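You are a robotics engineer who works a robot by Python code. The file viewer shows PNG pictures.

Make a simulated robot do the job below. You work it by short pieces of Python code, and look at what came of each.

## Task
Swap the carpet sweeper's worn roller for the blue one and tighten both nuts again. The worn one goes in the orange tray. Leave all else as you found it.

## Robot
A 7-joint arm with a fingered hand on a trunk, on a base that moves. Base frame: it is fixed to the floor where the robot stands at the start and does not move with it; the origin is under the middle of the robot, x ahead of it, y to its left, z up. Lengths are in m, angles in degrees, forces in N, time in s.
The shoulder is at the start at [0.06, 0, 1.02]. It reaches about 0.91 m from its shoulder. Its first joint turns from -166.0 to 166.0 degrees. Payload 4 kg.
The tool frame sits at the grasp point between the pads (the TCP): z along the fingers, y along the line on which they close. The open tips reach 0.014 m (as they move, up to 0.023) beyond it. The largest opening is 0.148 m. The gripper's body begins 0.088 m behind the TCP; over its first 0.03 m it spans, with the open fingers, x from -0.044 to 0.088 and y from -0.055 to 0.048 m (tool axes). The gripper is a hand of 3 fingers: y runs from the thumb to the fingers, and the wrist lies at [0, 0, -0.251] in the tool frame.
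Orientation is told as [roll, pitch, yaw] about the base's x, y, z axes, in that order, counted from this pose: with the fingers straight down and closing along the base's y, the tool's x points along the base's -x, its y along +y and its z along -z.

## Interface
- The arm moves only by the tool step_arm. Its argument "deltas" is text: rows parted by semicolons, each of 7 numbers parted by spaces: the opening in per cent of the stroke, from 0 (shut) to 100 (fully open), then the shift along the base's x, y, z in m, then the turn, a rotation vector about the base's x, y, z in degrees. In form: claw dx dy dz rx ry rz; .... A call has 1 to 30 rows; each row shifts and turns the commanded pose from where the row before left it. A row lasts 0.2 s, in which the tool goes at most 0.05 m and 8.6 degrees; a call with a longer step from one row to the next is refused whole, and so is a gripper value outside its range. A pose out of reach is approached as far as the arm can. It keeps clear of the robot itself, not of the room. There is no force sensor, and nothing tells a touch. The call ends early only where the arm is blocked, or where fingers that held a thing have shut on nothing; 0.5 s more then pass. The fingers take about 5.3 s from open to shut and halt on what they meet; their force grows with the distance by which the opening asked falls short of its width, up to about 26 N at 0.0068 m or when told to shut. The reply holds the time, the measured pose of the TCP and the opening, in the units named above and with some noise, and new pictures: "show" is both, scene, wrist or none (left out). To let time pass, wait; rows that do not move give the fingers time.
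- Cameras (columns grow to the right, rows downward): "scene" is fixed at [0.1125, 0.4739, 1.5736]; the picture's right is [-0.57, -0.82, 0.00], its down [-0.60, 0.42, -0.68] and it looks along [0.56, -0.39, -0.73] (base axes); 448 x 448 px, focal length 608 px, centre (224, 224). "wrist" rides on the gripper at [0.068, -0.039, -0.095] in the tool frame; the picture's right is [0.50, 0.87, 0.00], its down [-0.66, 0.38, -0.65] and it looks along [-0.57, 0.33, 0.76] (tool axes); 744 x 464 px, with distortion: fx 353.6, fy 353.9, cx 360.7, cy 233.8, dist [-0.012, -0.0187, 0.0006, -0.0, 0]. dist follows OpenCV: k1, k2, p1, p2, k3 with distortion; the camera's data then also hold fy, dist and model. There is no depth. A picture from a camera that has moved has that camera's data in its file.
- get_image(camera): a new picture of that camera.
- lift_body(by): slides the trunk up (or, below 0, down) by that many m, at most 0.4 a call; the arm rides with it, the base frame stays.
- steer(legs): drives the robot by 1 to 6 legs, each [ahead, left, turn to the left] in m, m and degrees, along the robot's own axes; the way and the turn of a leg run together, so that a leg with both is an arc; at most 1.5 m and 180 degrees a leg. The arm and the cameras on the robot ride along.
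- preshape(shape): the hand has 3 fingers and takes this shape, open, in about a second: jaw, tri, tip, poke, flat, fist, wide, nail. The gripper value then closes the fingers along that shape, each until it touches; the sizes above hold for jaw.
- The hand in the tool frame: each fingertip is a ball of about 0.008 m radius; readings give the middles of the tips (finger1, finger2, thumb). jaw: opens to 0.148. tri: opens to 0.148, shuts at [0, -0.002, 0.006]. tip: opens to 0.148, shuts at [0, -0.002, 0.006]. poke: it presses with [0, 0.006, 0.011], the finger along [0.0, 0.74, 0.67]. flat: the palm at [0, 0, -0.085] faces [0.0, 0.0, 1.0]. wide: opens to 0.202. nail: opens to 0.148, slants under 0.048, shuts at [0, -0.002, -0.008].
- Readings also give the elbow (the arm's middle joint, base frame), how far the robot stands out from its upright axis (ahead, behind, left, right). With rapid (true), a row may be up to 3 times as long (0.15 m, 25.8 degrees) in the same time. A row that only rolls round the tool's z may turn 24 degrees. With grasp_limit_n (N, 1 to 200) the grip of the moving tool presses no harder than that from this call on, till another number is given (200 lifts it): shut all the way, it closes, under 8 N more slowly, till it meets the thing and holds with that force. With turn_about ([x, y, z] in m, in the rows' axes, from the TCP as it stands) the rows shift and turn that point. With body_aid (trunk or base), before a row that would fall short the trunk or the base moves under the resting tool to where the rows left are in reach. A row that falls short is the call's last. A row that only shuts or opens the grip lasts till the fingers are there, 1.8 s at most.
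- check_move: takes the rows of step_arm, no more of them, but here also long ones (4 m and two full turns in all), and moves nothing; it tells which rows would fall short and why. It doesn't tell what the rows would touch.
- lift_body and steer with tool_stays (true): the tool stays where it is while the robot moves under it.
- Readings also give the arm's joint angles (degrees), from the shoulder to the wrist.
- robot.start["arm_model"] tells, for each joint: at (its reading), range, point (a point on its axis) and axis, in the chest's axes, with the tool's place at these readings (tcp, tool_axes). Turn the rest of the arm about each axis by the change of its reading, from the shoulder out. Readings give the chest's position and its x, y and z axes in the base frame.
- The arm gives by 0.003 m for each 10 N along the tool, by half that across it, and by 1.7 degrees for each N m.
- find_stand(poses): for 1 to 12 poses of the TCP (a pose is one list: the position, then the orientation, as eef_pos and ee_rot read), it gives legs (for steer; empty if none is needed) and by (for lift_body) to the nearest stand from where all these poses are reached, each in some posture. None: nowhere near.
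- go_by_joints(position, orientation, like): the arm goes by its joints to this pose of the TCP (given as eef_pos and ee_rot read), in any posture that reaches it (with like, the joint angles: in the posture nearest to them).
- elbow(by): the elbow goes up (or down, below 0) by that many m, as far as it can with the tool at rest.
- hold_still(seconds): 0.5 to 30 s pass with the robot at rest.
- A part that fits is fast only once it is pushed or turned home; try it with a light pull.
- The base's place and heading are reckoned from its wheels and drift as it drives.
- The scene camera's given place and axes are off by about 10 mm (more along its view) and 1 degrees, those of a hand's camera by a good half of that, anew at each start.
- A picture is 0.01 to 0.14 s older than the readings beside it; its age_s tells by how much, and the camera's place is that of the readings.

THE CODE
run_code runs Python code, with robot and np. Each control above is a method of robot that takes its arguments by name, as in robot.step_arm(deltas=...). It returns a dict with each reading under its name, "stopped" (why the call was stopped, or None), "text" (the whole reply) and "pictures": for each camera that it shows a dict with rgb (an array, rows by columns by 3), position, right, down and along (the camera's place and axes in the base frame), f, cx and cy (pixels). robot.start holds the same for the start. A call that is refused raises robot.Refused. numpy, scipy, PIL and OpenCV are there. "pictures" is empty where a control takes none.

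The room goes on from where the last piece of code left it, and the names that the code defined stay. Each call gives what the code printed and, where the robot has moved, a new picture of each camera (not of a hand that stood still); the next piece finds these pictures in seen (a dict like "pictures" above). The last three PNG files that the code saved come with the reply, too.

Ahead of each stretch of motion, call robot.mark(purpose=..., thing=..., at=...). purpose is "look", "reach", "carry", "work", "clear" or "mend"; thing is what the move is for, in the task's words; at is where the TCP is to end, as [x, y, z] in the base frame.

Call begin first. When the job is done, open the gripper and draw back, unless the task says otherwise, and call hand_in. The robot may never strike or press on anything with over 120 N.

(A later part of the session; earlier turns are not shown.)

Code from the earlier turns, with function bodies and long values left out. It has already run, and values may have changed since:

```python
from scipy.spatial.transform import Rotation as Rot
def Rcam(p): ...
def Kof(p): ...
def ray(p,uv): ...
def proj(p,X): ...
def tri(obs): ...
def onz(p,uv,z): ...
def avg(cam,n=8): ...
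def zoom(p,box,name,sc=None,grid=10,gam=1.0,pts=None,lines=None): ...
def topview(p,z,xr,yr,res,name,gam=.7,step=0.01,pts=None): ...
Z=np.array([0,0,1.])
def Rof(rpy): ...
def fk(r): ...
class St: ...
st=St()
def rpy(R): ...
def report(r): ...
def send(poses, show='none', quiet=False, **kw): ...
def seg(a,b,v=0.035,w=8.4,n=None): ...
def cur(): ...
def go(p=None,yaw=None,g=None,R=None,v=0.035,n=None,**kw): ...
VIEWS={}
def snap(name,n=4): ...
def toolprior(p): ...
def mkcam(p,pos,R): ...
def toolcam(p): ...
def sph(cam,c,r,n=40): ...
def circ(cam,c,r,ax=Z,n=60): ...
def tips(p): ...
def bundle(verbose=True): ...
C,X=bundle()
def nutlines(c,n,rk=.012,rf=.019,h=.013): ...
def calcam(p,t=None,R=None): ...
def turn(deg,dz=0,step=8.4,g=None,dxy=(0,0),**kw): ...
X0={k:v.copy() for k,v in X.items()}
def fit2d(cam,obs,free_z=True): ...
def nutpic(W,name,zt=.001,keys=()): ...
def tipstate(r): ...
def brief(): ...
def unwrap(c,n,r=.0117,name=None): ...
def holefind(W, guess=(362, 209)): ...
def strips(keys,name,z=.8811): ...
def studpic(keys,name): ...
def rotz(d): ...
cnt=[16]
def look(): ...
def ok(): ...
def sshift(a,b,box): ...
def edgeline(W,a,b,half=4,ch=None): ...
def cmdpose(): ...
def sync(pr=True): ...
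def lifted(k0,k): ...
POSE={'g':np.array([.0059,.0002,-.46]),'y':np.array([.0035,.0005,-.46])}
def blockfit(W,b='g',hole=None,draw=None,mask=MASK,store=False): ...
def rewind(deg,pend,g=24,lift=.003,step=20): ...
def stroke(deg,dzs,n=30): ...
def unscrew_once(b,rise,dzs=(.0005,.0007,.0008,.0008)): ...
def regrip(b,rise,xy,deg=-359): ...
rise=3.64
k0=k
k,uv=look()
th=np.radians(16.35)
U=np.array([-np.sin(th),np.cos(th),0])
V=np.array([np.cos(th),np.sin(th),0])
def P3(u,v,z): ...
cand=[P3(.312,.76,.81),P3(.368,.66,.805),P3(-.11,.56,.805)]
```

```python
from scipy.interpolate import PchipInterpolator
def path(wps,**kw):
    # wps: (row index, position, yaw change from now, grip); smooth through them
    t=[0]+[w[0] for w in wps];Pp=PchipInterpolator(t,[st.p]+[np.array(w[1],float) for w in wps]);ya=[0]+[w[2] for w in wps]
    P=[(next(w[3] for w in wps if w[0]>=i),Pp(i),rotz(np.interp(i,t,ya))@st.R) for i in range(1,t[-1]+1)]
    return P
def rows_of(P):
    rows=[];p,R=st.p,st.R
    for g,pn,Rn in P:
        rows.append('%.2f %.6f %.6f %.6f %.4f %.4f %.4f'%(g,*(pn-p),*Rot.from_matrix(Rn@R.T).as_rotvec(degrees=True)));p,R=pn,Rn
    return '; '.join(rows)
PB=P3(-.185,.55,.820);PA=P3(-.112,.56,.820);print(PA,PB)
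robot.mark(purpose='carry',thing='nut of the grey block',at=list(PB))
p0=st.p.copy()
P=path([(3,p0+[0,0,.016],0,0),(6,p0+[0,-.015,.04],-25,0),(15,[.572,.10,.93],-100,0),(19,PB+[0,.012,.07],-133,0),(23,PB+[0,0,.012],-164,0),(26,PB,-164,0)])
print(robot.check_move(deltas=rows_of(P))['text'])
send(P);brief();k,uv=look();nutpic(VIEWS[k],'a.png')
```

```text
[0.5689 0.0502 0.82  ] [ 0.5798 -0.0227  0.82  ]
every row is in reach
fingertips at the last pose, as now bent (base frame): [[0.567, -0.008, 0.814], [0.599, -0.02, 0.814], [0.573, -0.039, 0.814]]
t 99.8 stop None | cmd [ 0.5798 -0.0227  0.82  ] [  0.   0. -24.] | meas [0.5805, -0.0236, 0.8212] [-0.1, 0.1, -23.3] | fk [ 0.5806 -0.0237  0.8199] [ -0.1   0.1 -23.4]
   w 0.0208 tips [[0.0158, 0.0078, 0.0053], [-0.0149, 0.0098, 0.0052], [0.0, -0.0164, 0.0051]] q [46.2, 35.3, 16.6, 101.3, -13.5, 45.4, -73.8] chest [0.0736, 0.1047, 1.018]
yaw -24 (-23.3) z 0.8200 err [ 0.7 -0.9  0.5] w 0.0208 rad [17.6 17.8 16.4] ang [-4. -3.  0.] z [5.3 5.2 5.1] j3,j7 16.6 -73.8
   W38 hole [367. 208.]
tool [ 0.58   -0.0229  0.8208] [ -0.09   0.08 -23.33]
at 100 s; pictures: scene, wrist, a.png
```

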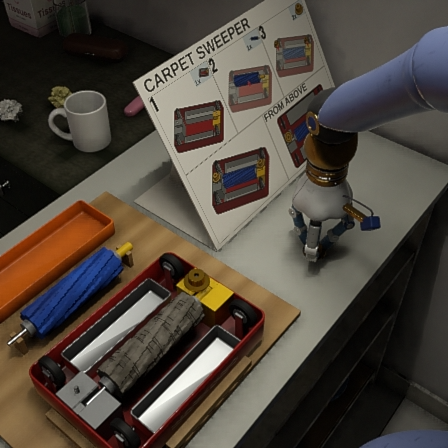

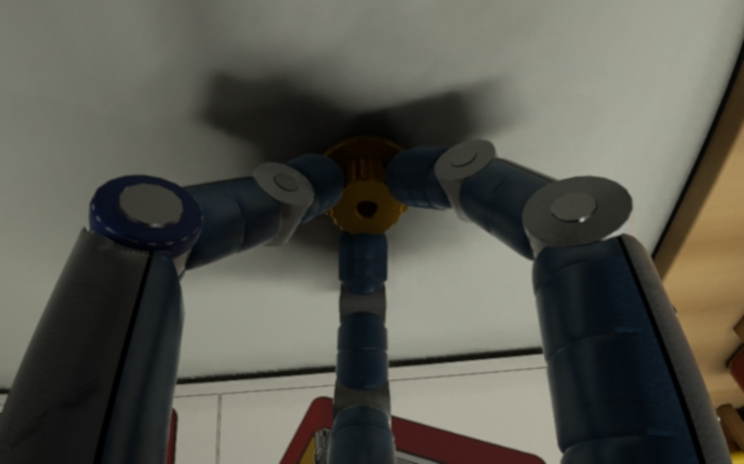

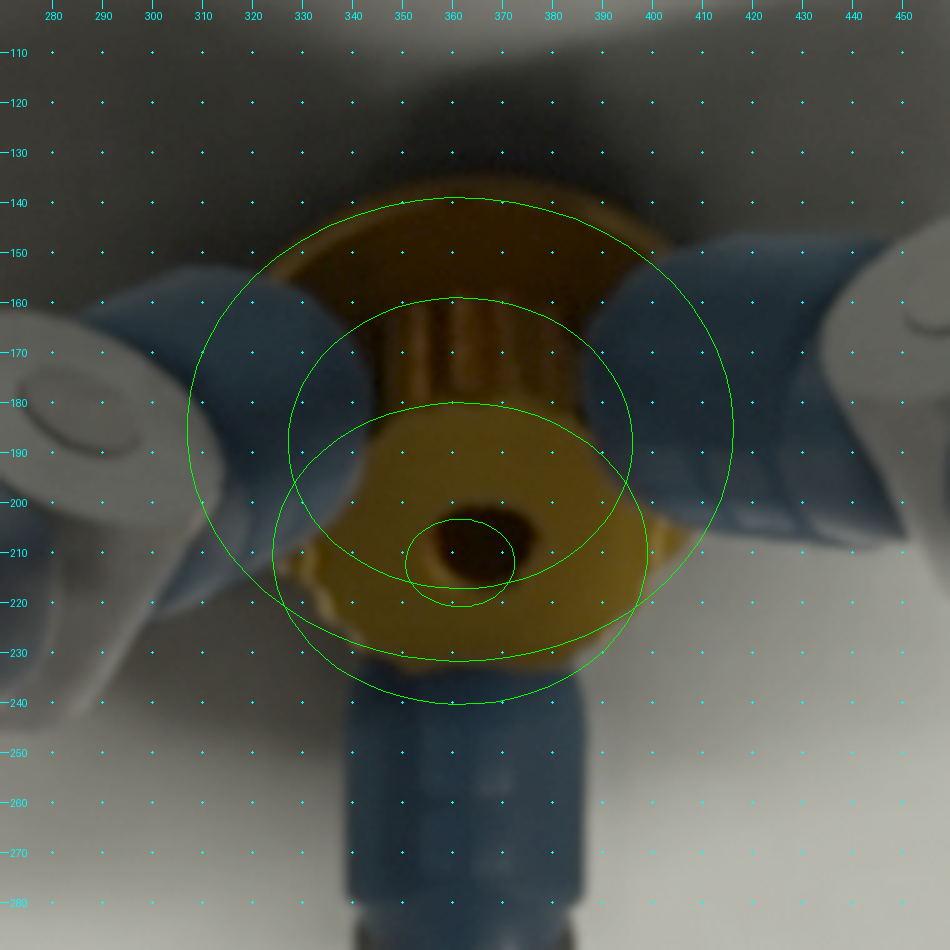

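```python
W=VIEWS[k];c=calcam(W)
Tb=lambda q:rotz(-.46)@(np.array(q)-X0['nutG'])+X0['nutG']+[.0058,.0002,0]
A,B=Tb(X0['b_nr']),Tb(X0['b_fr'])
L=[proj(c,[(A+(B-A)*t)*[1,1,0]+[0,0,z] for t in np.linspace(0,.6,20)]) for z in(.8107,.802)]
zoom(c,(600,60,744,380),'a.png',gam=.6,lines=L)
cs=dict(C['S']);cs['rgb']=W['scene']['rgb'];zoom(cs,(30,350,150,448),'b.png',gam=.7,pts=proj(cs,[Tb(X0[q]) for q in X0]))
zoom(cs,(160,230,340,340),'c.png',gam=.7,pts=proj(cs,[Tb(X0[q]) for q in X0]))
```

```text
at 100 s; pictures: a.png, b.png, c.png
```

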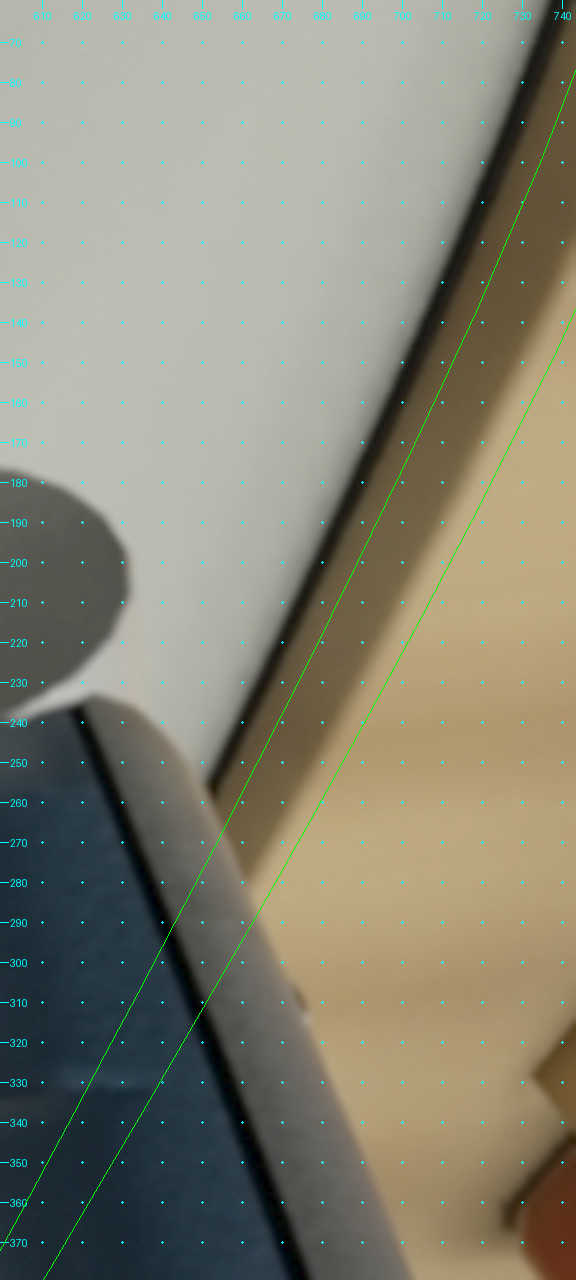

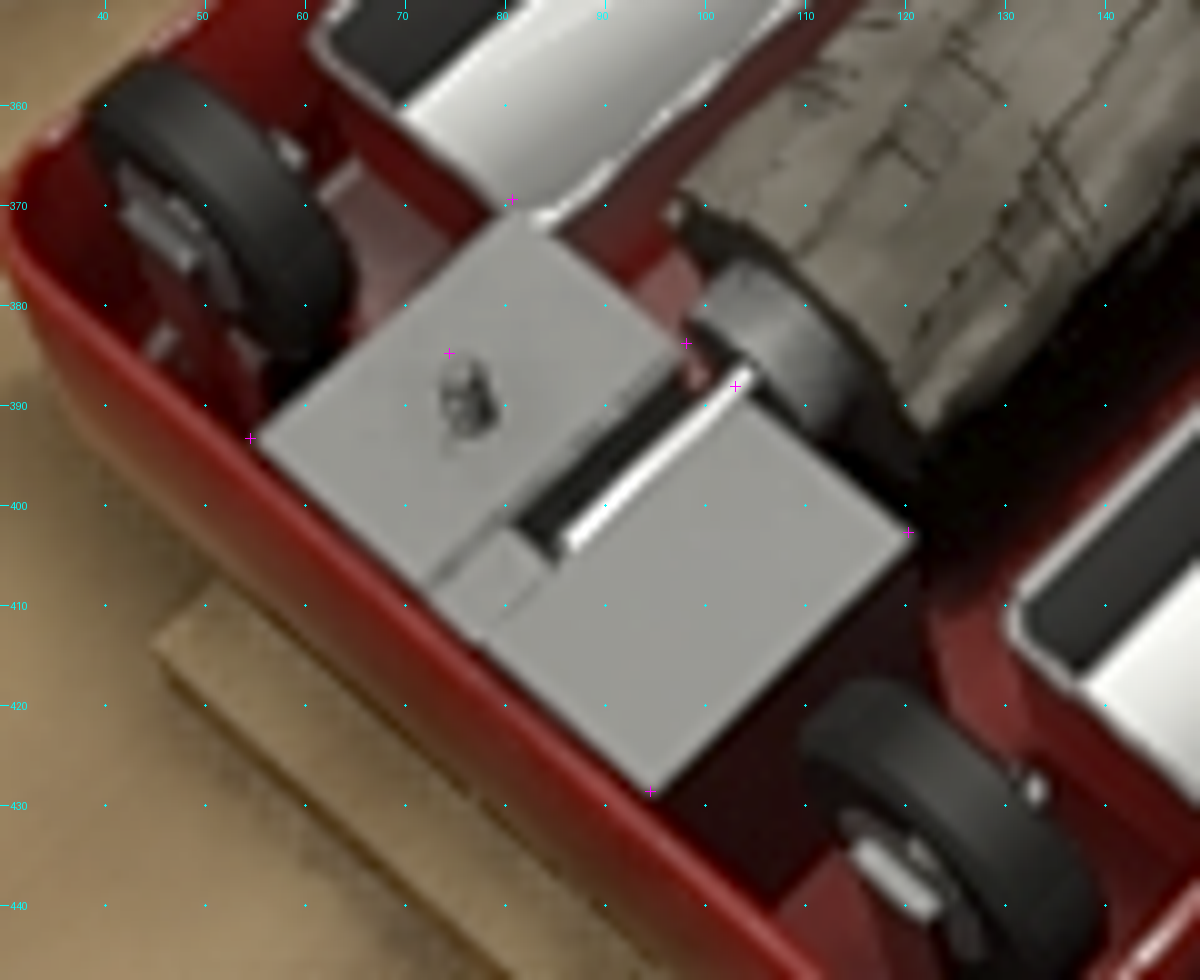

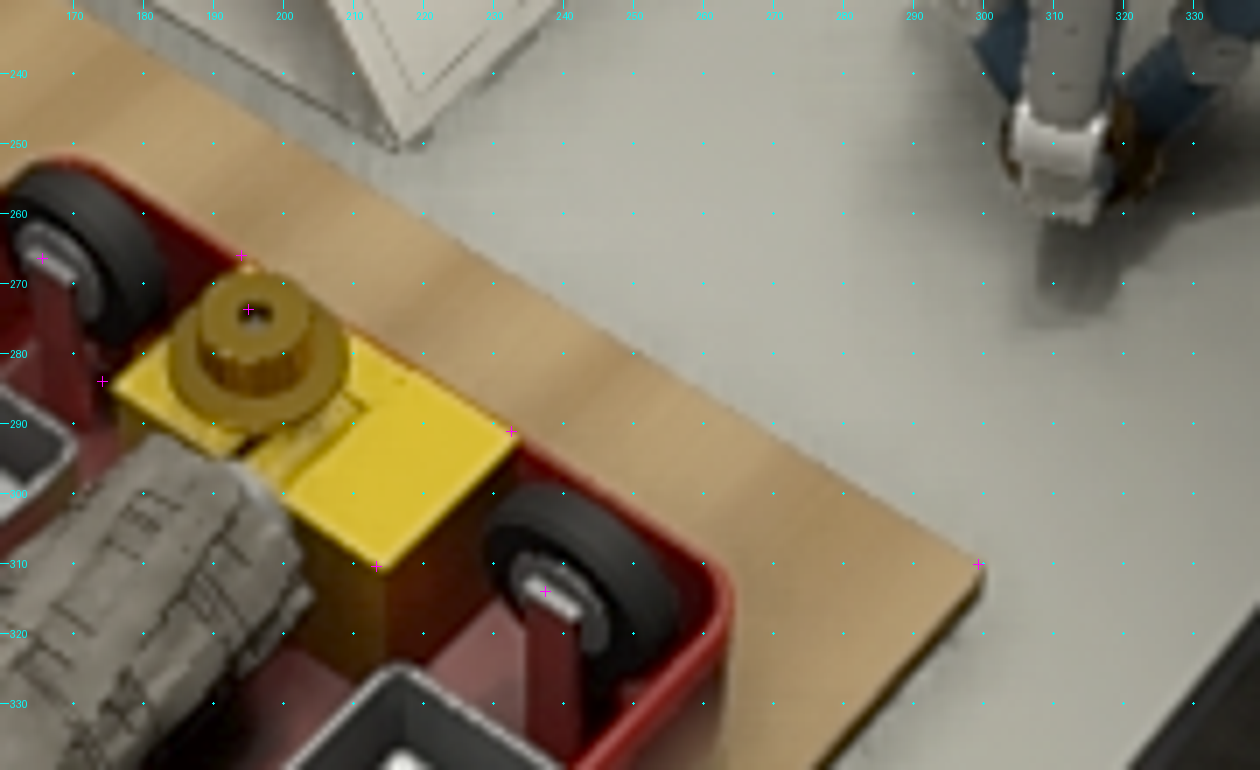

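```python
robot.mark(purpose='clear',thing='nut of the grey block',at=list(PB+[0,0,.03]))
go(g=26,n=1,quiet=True);brief();kB,uvB=look();sync()
NY1=onz(C['S'],(195.8,274.2),.8812);print(NY1)
robot.mark(purpose='reach',thing='nut on the yellow block',at=[NY1[0],NY1[1],.8825])
p0=st.p.copy()
P=path([(2,p0+[0,0,.025],-16,26),(7,p0+[0,.035,.105],-58,26),(15,[NY1[0],NY1[1]-.005,.935],-125,26)])
send(P);kY1,_=look()
P=path([(11,[NY1[0],NY1[1],.903],-92,24)])
send(P);kY2,_=look()
for kk,nm in((kY1,'a.png'),(kY2,'b.png')):
    c=calcam(VIEWS[kk]);zoom(c,(240,40,500,280),nm,gam=.7,sc=5,lines=nutlines(c,NY1,.012,.019)[:2])
nutpic(VIEWS[kB],'c.png')
```

```text
yaw -24 (-23.2) z 0.8200 err [ 0.8 -1.   0.6] w 0.0402 rad [26.4 27.  27.3] ang [-0. -2. -0.] z [5.  5.8 4.7] j3,j7 16.6 -73.9
   W39 hole [366.5 205.5]
[0.5909 0.1975 0.8812]
t 104.5 stop None | cmd [0.5909 0.1925 0.935 ] [   0.    0. -149.] | meas [0.5901, 0.1924, 0.9354] [0.0, -0.1, -148.5] | fk [0.5912 0.1927 0.9351] [   0.1   -0.2 -148.6]
   w 0.0402 tips [[0.0229, 0.0131, 0.005], [-0.023, 0.0142, 0.0058], [-0.0002, -0.0273, 0.0047]] q [4.7, 23.2, -2.7, 96.3, 1.0, 60.6, 66.7] chest [0.0738, 0.1046, 1.018]
   W40 hole [351.  222.5]
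t 107.1 stop None | cmd [0.5909 0.1975 0.903 ] [  0.   0. 119.] | meas [0.5916, 0.196, 0.9019] [0.2, -0.2, 119.6] | fk [0.5916 0.1971 0.9029] [  0.1  -0.2 119.6]
   w 0.0347 tips [[0.022, 0.0131, 0.0055], [-0.0226, 0.0124, 0.0057], [-0.0003, -0.0263, 0.006]] q [-8.0, 26.8, -18.8, 98.5, 10.2, 56.5, 151.6] chest [0.0737, 0.1047, 1.0179]
   W41 hole [363. 212.]
tool [ 0.5801 -0.023   0.8209] [ -0.09   0.08 -23.25]
at 107 s; pictures: scene, wrist, a.png, b.png, c.png
```

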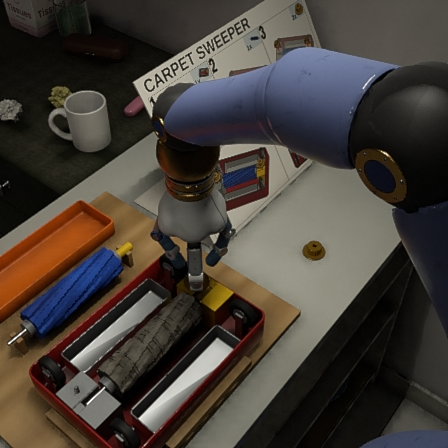

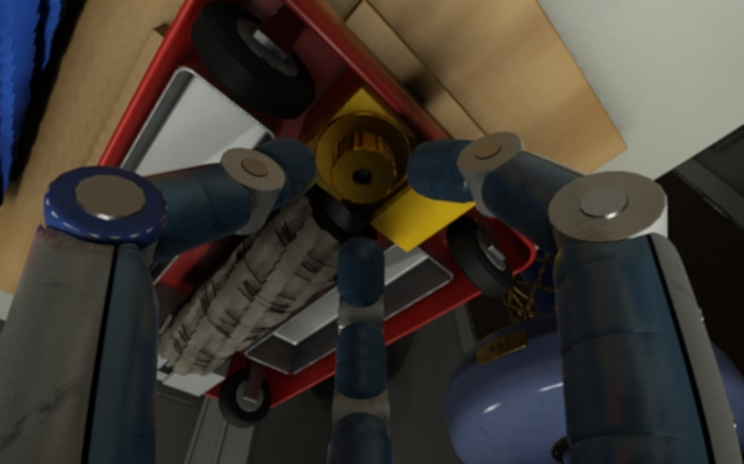

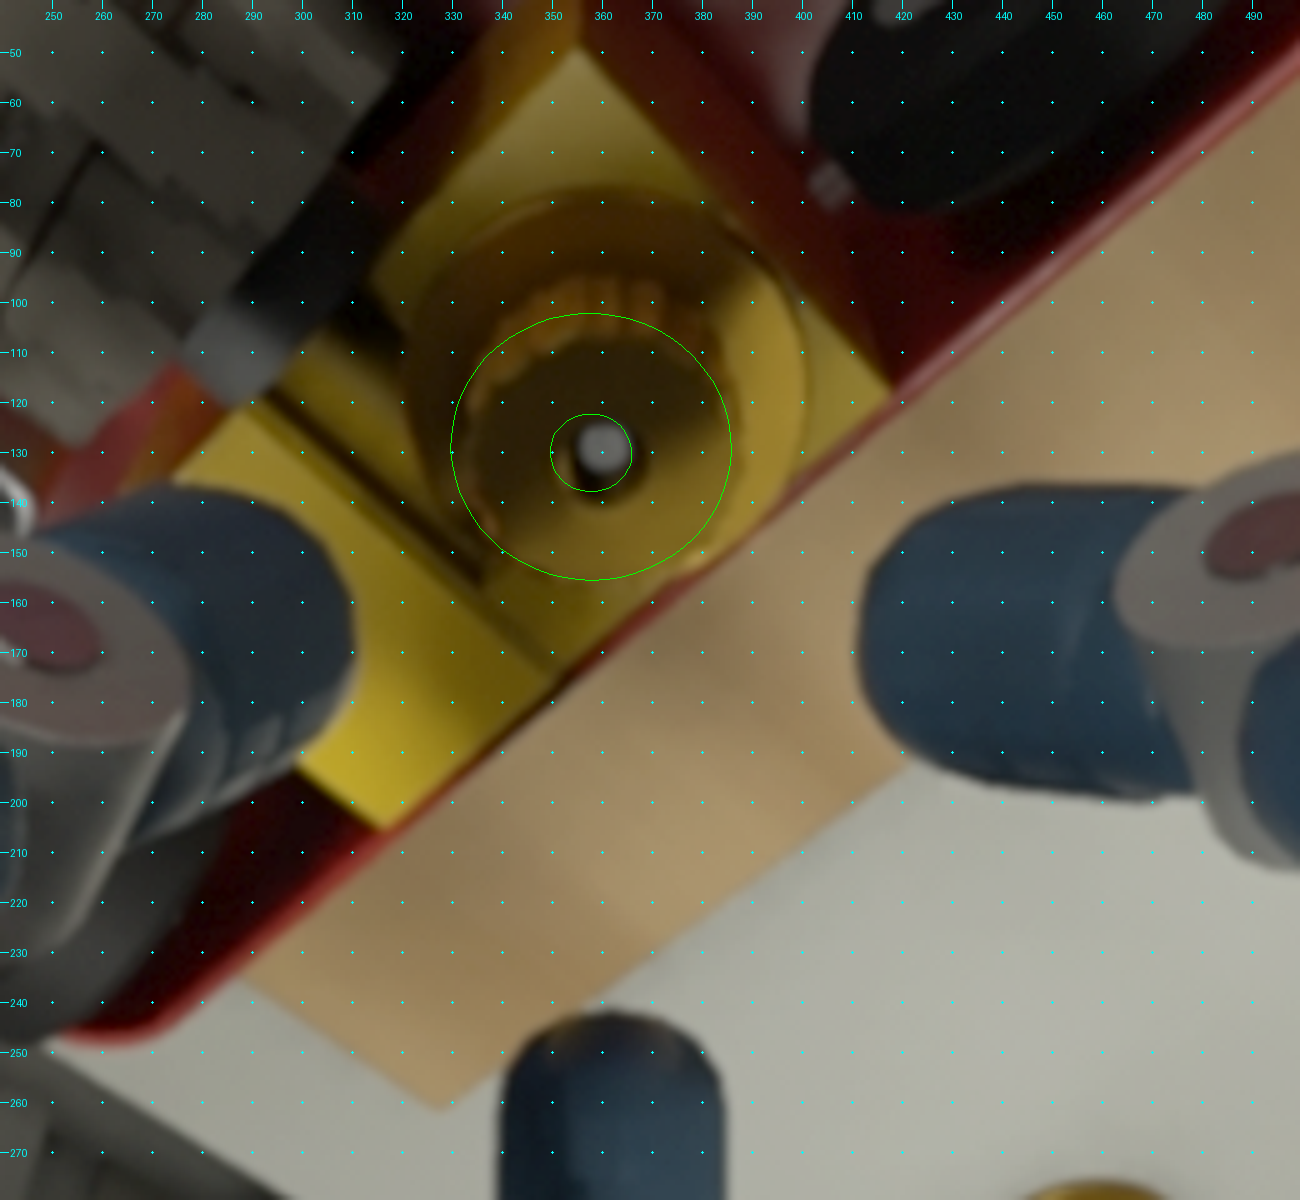

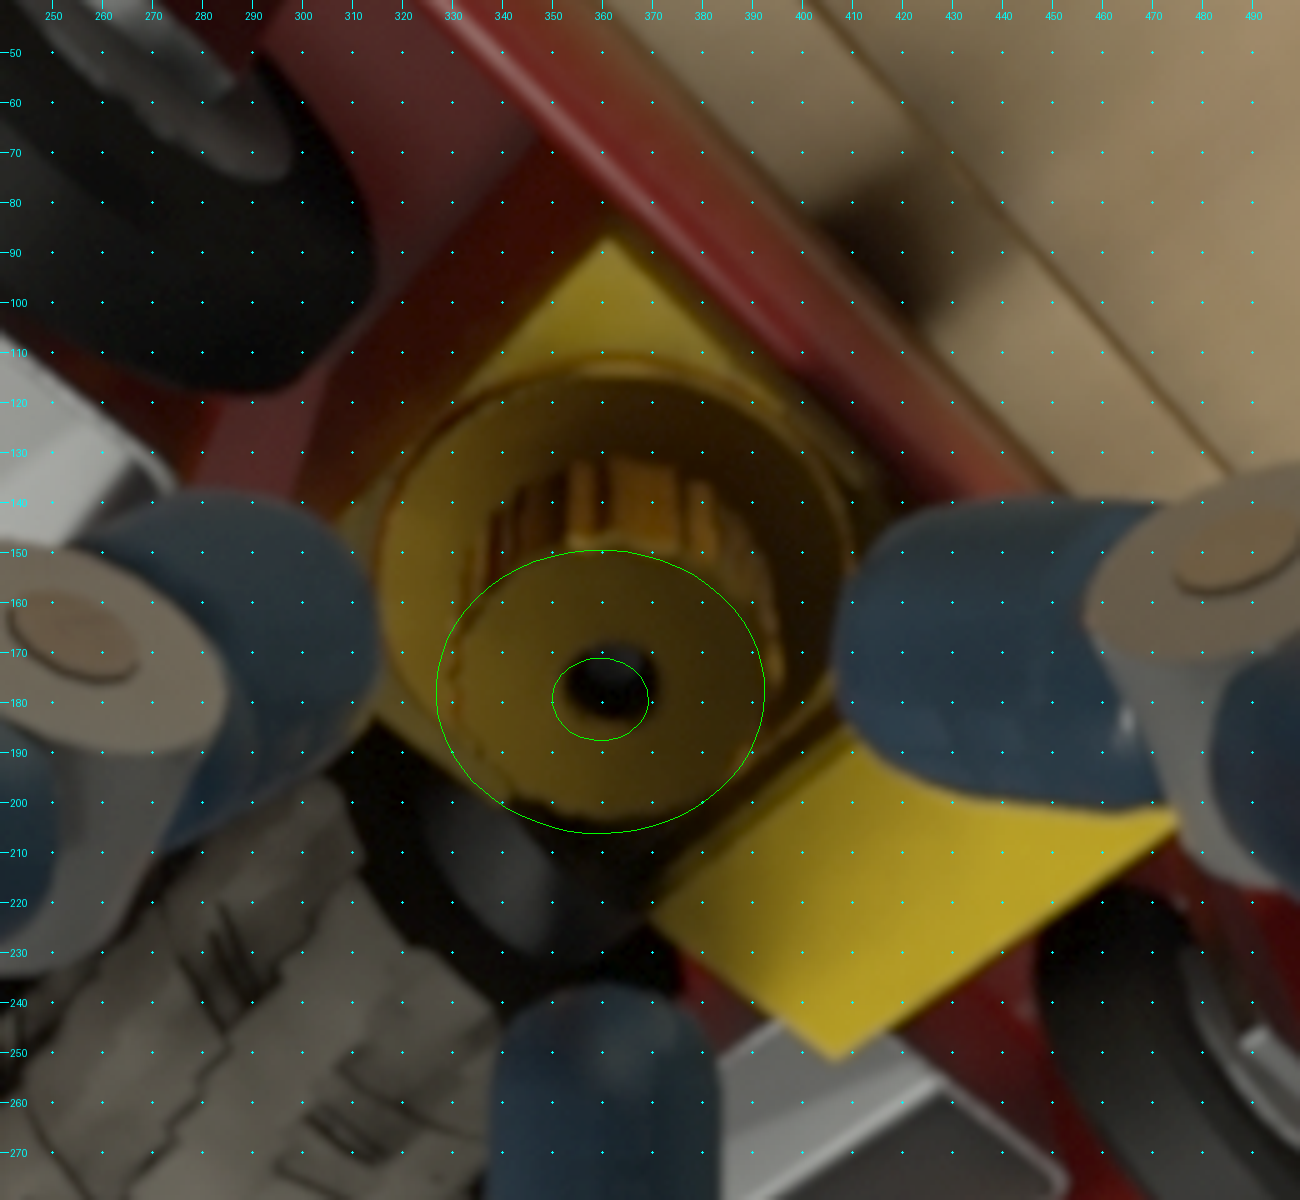

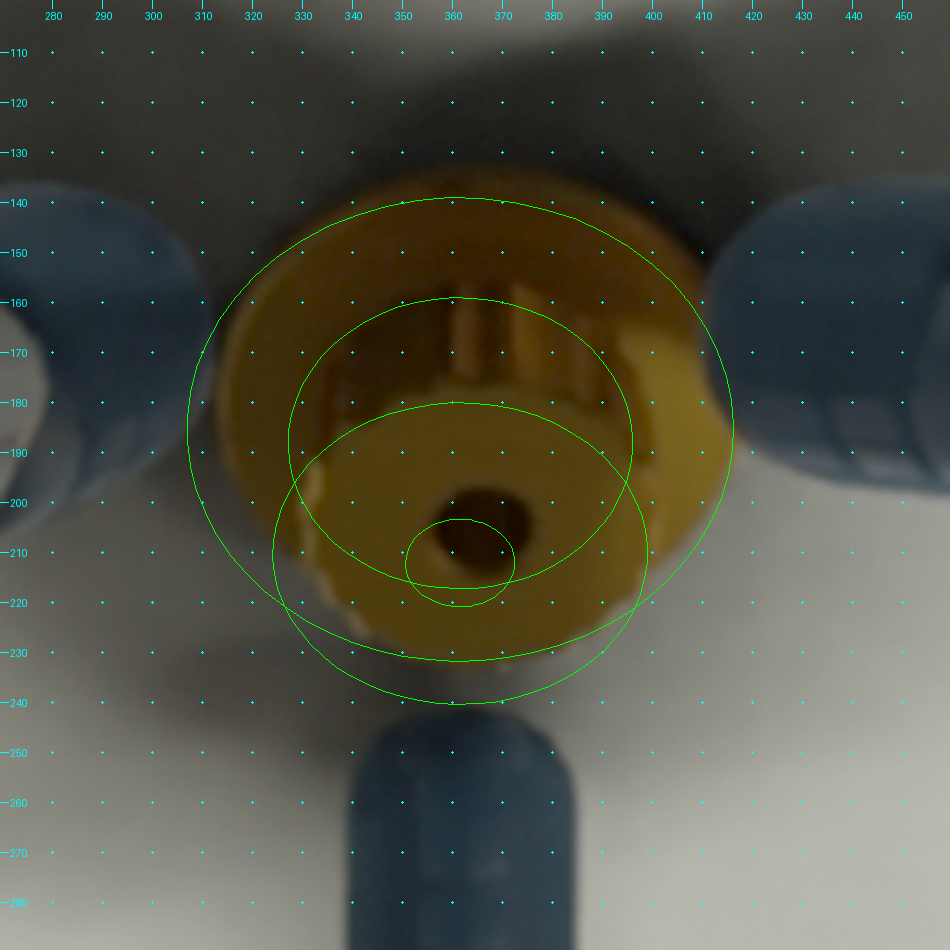

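```python
c1,c2=calcam(VIEWS[kY1]),calcam(VIEWS[kY2])
for n,a,b in [('hole',(360,132.3),(362,176.3)),('y_fo',(418.3,118),(361,86.3)),('y_no',(316.5,206),(477,202))]:
    print(n,tri([(c1,np.array(a)),(c2,np.array(b))]))
NY2=tri([(c1,np.array((360,132.3))),(c2,np.array((362,176.3)))])[0]
n=onz(c2,(362,176.3),.8805);print(n,c2['tool'][0]);sync()
cB=calcam(VIEWS[kB]);print('parked',onz(cB,uvB,.817))
tgt=np.array([(n[0]+NY2[0])/2,(n[1]+NY2[1])/2,.882]);tgt[:2]+=(st.p-c2['tool'][0])[:2]*.6;print(tgt)
go(tgt,yaw=116,n=4,quiet=True);brief();k,uv=look();sync();nutpic(VIEWS[k],'a.png')
POSE['y']=np.array([NY2[0]-X0['nutY'][0],NY2[1]-X0['nutY'][1],-.6]);blockfit(VIEWS[k],'y',draw='b.png',store=True)
```

```text
hole (array([0.5913, 0.1962, 0.8809]), [array([ 0.2, -0.2]), array([0.2, 0.2])])
y_fo (array([0.615 , 0.1832, 0.865 ]), [array([-0.2,  0.2]), array([-0.3, -0.3])])
y_no (array([0.5464, 0.1635, 0.8653]), [array([ 0.3, -0.6]), array([0.6, 0.5])])
[0.5913 0.1963 0.8805] [0.5908 0.1968 0.9025]
   sync [ 0.6 -0.1  0.4]
parked [ 0.5794 -0.0214  0.817 ]
[0.5917 0.1966 0.882 ]
yaw 116 (116.7) z 0.8820 err [-0.3 -0.1  0.2] w 0.0344 rad [25.6 25.9 24.3] ang [ 1. -2.  1.] z [5.5 5.8 6.3] j3,j7 -19.1 153.5
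   W42 hole [362.  209.5]
   sync [0.1 0.6 0.2]
tool [0.5911 0.1967 0.8823] [  0.29  -0.17 116.67]
   block n 56 mad 0.14 rot 0.14 axis [0.5916 0.1961] tool [0.5911 0.1967 0.8823] hole [362.  209.5] axis px [362.4 208.9] rise 0.32
at 108 s; pictures: scene, wrist, a.png, b.png
```

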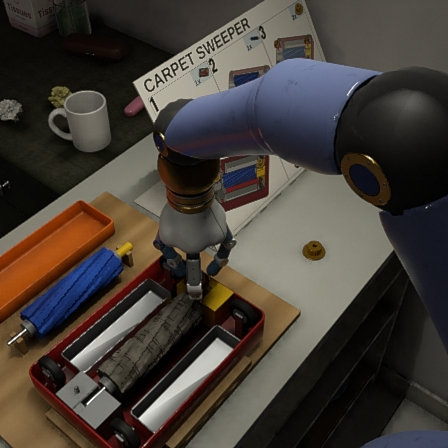

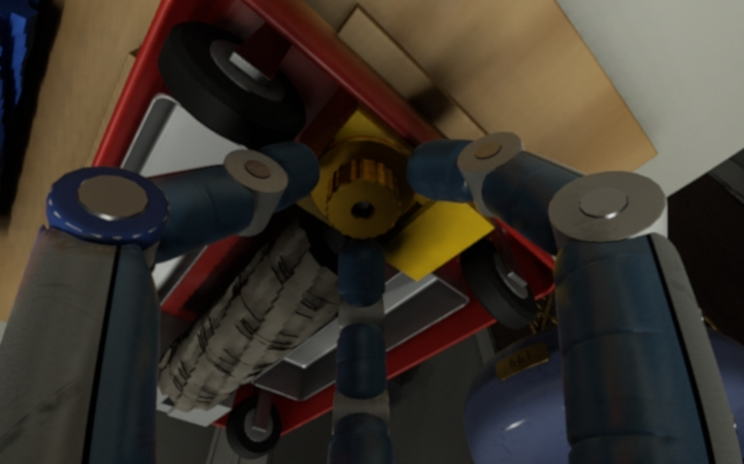

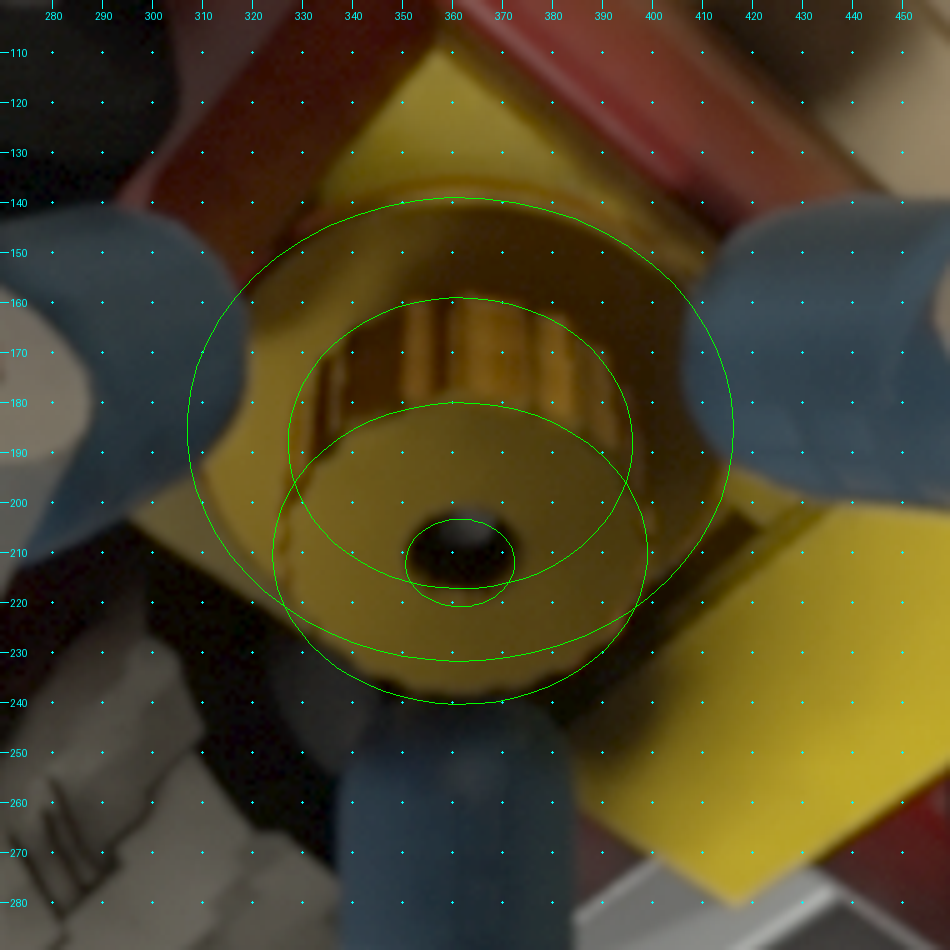

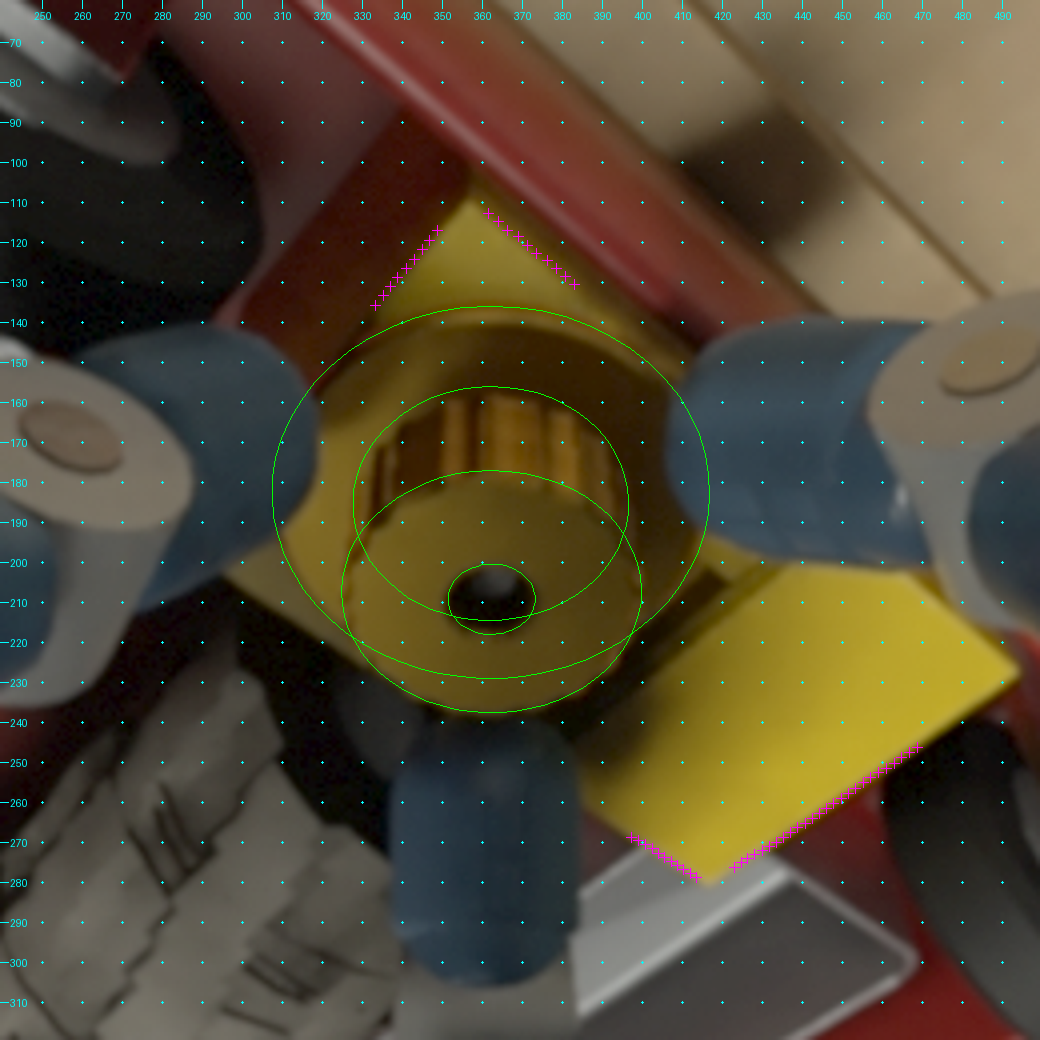

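```python
robot.mark(purpose='work',thing='nut on the yellow block',at=[.5915,.1965,.887])
go(st.p+[-.0002,-.0005,-.0004],g=0,n=1,quiet=True);go(g=0,n=1,quiet=True);brief();k0,_=look()
turn(50,0,quiet=True);brief();k1,_=look()
turn(12,0,quiet=True);rad,ang,z=brief();k2,_=look()
strips([k0,k1,k2],'a.png');nutpic(VIEWS[k1],'b.png');nutpic(VIEWS[k2],'c.png')
```

```text
yaw 116 (117.0) z 0.8818 err [-0.3 -1.2  0.7] w 0.0196 rad [19.9 19.2 18.1] ang [ 1. -1.  1.] z [7.4 6.9 6.4] j3,j7 -19.1 153.4
   W43 hole [360.  209.5]
yaw 166 (166.2) z 0.8818 err [-1.8  0.3  0.7] w 0.0188 rad [22.8 20.3 17.4] ang [31. 31.  0.] z [6.  5.7 5.7] j3,j7 -9.0 108.8
   W44 hole [364.  207.5]
yaw 178 (178.5) z 0.8818 err [-1.7 -1.3  1.8] w 0.0195 rad [21.5 18.7 17.4] ang [23. 24.  0.] z [6.3 6.1 5.7] j3,j7 -6.5 97.7
   W45 hole [364. 206.]
W43 [360.  209.5]
W44 [364.  207.5]
W45 [364. 206.]
tool [0.5893 0.1968 0.8824] [  0.06  -0.11 166.16]
tool [0.5895 0.1957 0.8829] [ -0.03  -0.14 178.43]
at 112 s; pictures: scene, wrist, a.png, b.png, c.png
```

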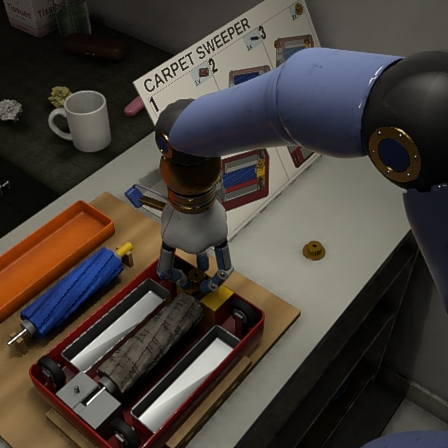

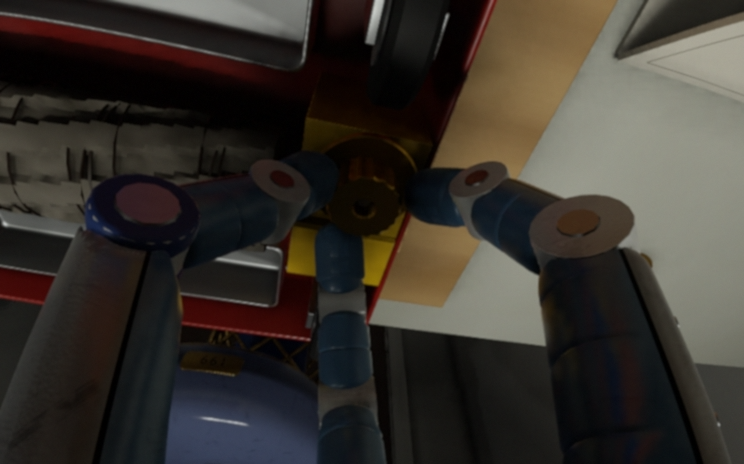

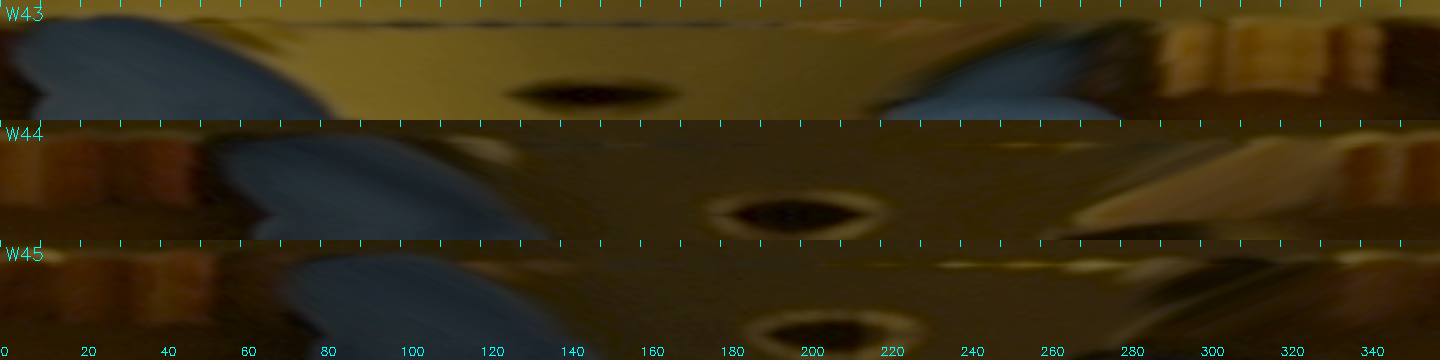

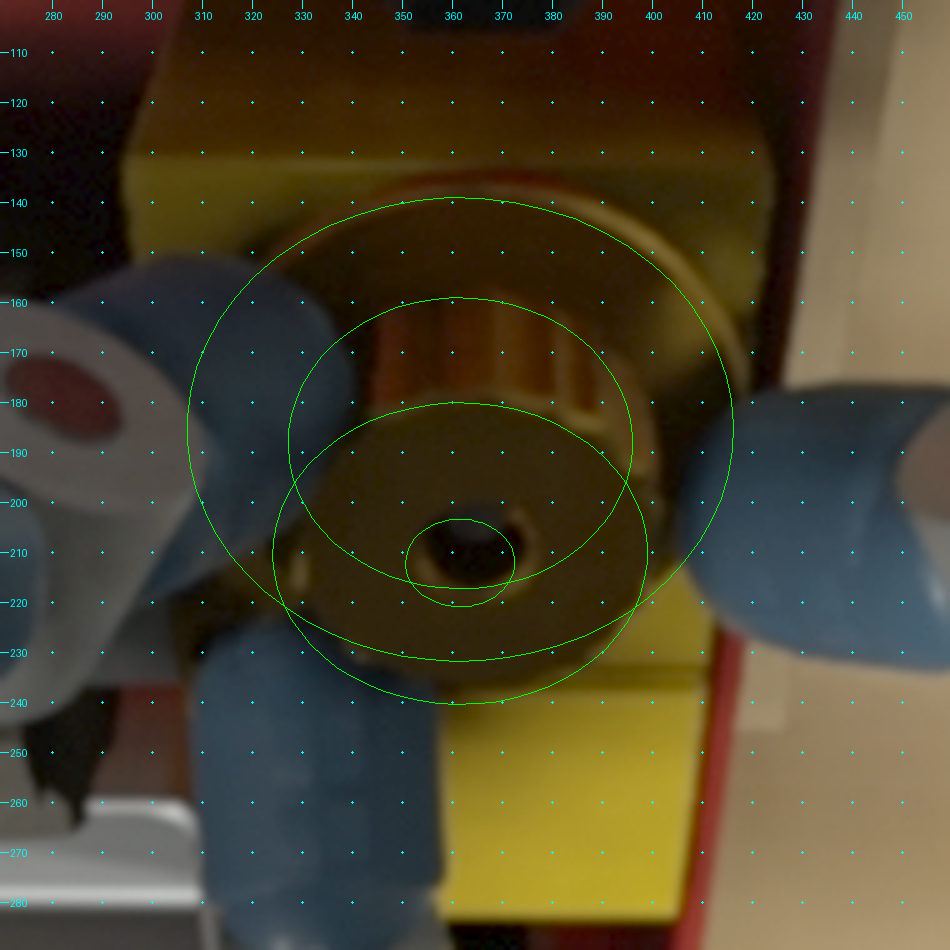

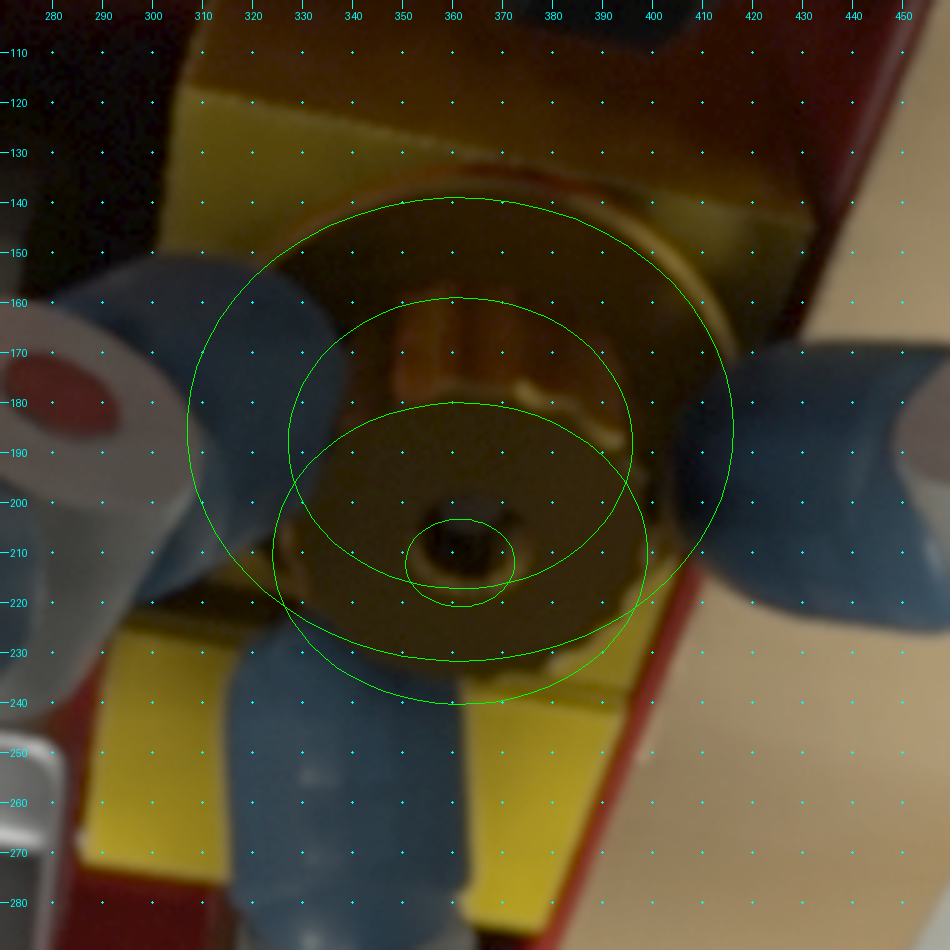

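```python
turn(58,.0002,quiet=True);assert ok();k3,_=look()
stroke(239,(.0004,.0004),n=21);assert ok();k,_=look();sync();blockfit(VIEWS[k],'y');print(st.r['joint angles'])
def regrip(b,rise,xy,deg=-359,down=0):
    zg=.8805+rise*.001+.0016
    if down:go(st.p-[0,0,down],n=1,quiet=True)
    go(g=24,n=1,quiet=True);sync()
    rewind(deg,[xy[0],xy[1],zg]);brief();sync();k,uv=look();ax,r2,t=blockfit(VIEWS[k],b)
    if np.linalg.norm(uv-[361.5,211])>6:raise RuntimeError('off centre')
    return k,r2
XY_Y=[.5915,.1966]
k4,r2=regrip('y',1.0,XY_Y)
strips([k0,k3,k,k4],'a.png');nutpic(VIEWS[k4],'b.png')
```

```text
yaw -124 (-123.6) z 0.8820 err [-1.2 -2.6  1.4] w 0.0197 rad [22.9 17.8 17.4] ang [19. 22.  0.] z [6.7 5.8 5.7] j3,j7 5.1 45.4
   W46 hole [367. 205.]
yaw 115 (115.6) z 0.8828 err [-2.6  1.2  1.8] w 0.0196 rad [23.1 17.9 17.4] ang [17. 19.  0.] z [7.6 6.  5.7] j3,j7 59.8 -164.8
   W47 hole [367.5 205.5]
   sync [-0.5 -0.5  0.1]
   block n 63 mad 0.11 rot -0.26 axis [0.5891 0.1956] tool [0.5887 0.1983 0.8839] hole [367.5 205.5] axis px [367.9 203.2] rise 1.23
[48.3, 41.7, 59.8, 99.9, -40.3, 63.1, -164.8]
   sync [ 0.4  0.4 -0.2]
yaw 116 (116.9) z 0.8831 err [-1.3  1.1  0.6] w 0.0346 rad [25.5 25.4 23.4] ang [ 1. -1.  0.] z [5.8 5.6 5.2] j3,j7 -19.6 153.0
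   W48 hole [368.5 209.5]
   block n 60 mad 0.11 rot -0.32 axis [0.5892 0.1955] tool [0.59   0.198  0.8835] hole [368.5 209.5] axis px [369.3 206.9] rise 1.4
Traceback (most recent call last):
  File "code45", line 12, in <module>
    k4,r2=regrip('y',1.0,XY_Y)
          ~~~~~~^^^^^^^^^^^^^^
  File "code45", line 9, in regrip
    if np.linalg.norm(uv-[361.5,211])>6:raise RuntimeError('off centre')
                                        ^^^^^^^^^^^^^^^^^^^^^^^^^^^^^^^^
RuntimeError: off centre
at 124 s; pictures: scene, wrist
```

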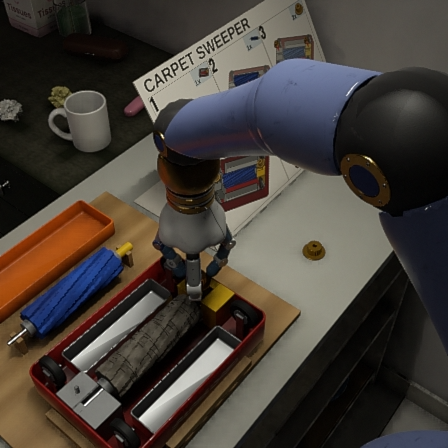

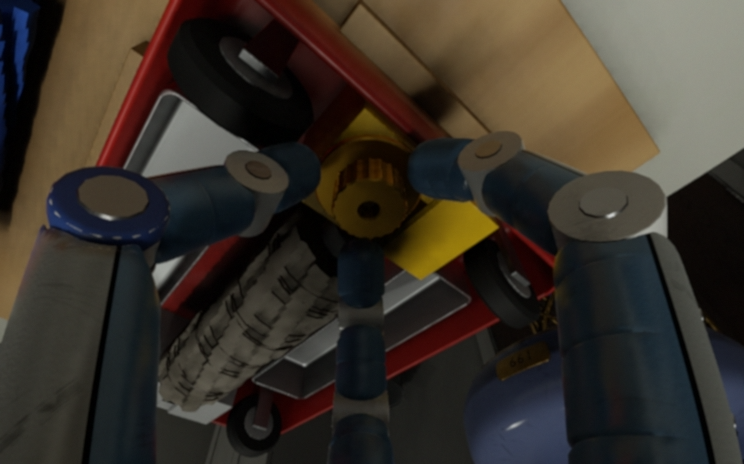

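```python
def centre_close(b,zt=.0016):
    W=VIEWS['W%d'%cnt[0]];ax,rise,t=blockfit(W,b,store=True)
    d=np.r_[(ax-t)[:2],0]
    if np.linalg.norm(d)>.0045:raise RuntimeError('far off')
    if np.linalg.norm(d)>.0007:
        pn=st.p+d;pn[:2]=(pn[:2]+ax[:2])/2
        send([(0,pn,st.R),(0,pn,st.R)],quiet=True)
    else:go(g=0,n=1,quiet=True)
    k,uv=look();sync(False)
    if not ok():raise RuntimeError('grip')
    return k
def regrip(b,rise,deg=-359,down=0):
    ax,_,t=blockfit(VIEWS['W%d'%cnt[0]],b,store=True)
    zg=.8805+rise*.001+.0014
    if down:go(st.p-[0,0,down],n=1,quiet=True)
    go(g=24,n=1,quiet=True);sync(False)
    rewind(deg,[ax[0],ax[1],zg]);brief();sync(False);return look()[0]
for rise in(2.1,3.1):
    ka=centre_close('y');stroke(359,(.0003,.0004,.0003));assert ok();kb,_=look();sync(False)
    kc=regrip('y',rise)
blockfit(VIEWS[kc],'y');nutpic(VIEWS[kb],'a.png');nutpic(VIEWS[kc],'b.png')
```

```text
block n 60 mad 0.11 rot -0.32 axis [0.5892 0.1955] tool [0.59   0.198  0.8835] hole [368.5 209.5] axis px [369.3 206.9] rise 1.4
   W49 hole [358. 210.]
yaw 116 (116.7) z 0.8831 err [-1.7 -0.   1.2] w 0.0234 rad [22.1 19.7 20.6] ang [-0.  0.  0.] z [6.4 6.9 5.8] j3,j7 -19.7 152.8
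yaw 115 (115.3) z 0.8841 err [-0.7  1.6  1.9] w 0.0215 rad [18.3 17.3 18.1] ang [-1. 14. -2.] z [4.4 6.7 5.4] j3,j7 60.1 -165.1
   W50 hole [362.  206.5]
   block n 59 mad 0.15 rot -0.59 axis [0.5893 0.1956] tool [0.5888 0.1966 0.8857] hole [362.  206.5] axis px [363.2 202. ] rise 2.49
yaw 116 (116.9) z 0.8840 err [-0.6 -0.3 -0.7] w 0.0352 rad [25.7 24.8 25.3] ang [ 2. -1. -1.] z [6.2 6.3 5.9] j3,j7 -17.8 153.8
   W51 hole [359.5 212.5]
   block n 53 mad 0.17 rot -0.17 axis [0.5892 0.1956] tool [0.5885 0.1954 0.8833] hole [359.5 212.5] axis px [359.7 207.8] rise 2.49
   W52 hole [359. 212.]
yaw 116 (116.7) z 0.8840 err [ 0.3 -0.5  0.4] w 0.0197 rad [18.7 19.8 18.5] ang [-0. -1.  2.] z [6.2 5.8 5.7] j3,j7 -17.9 153.9
yaw 115 (116.0) z 0.8850 err [-0.  -0.7  0.7] w 0.0197 rad [18.7 20.4 16.6] ang [-0. -4.  0.] z [6.2 5.7 5.9] j3,j7 60.7 -165.1
   W53 hole [360.5 213. ]
   block n 53 mad 0.14 rot -0.22 axis [0.589  0.1959] tool [0.5894 0.1955 0.8857] hole [360.5 213. ] axis px [361.2 206.1] rise 3.78
yaw 116 (117.0) z 0.8850 err [-0.1 -1.2  0.2] w 0.0364 rad [25.6 26.3 26.2] ang [1. 0. 1.] z [5.4 5.6 6.5] j3,j7 -18.9 153.1
   W54 hole [358. 212.]
   block n 51 mad 0.16 rot -0.4 axis [0.5892 0.1952] tool [0.5887 0.1947 0.8851] hole [358. 212.] axis px [359.3 205.5] rise 3.52
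tool [0.5894 0.1955 0.8857] [  0.08   0.2  116.  ]
tool [0.5887 0.1947 0.8851] [  0.06  -0.14 117.04]
at 151 s; pictures: scene, wrist, a.png, b.png
```

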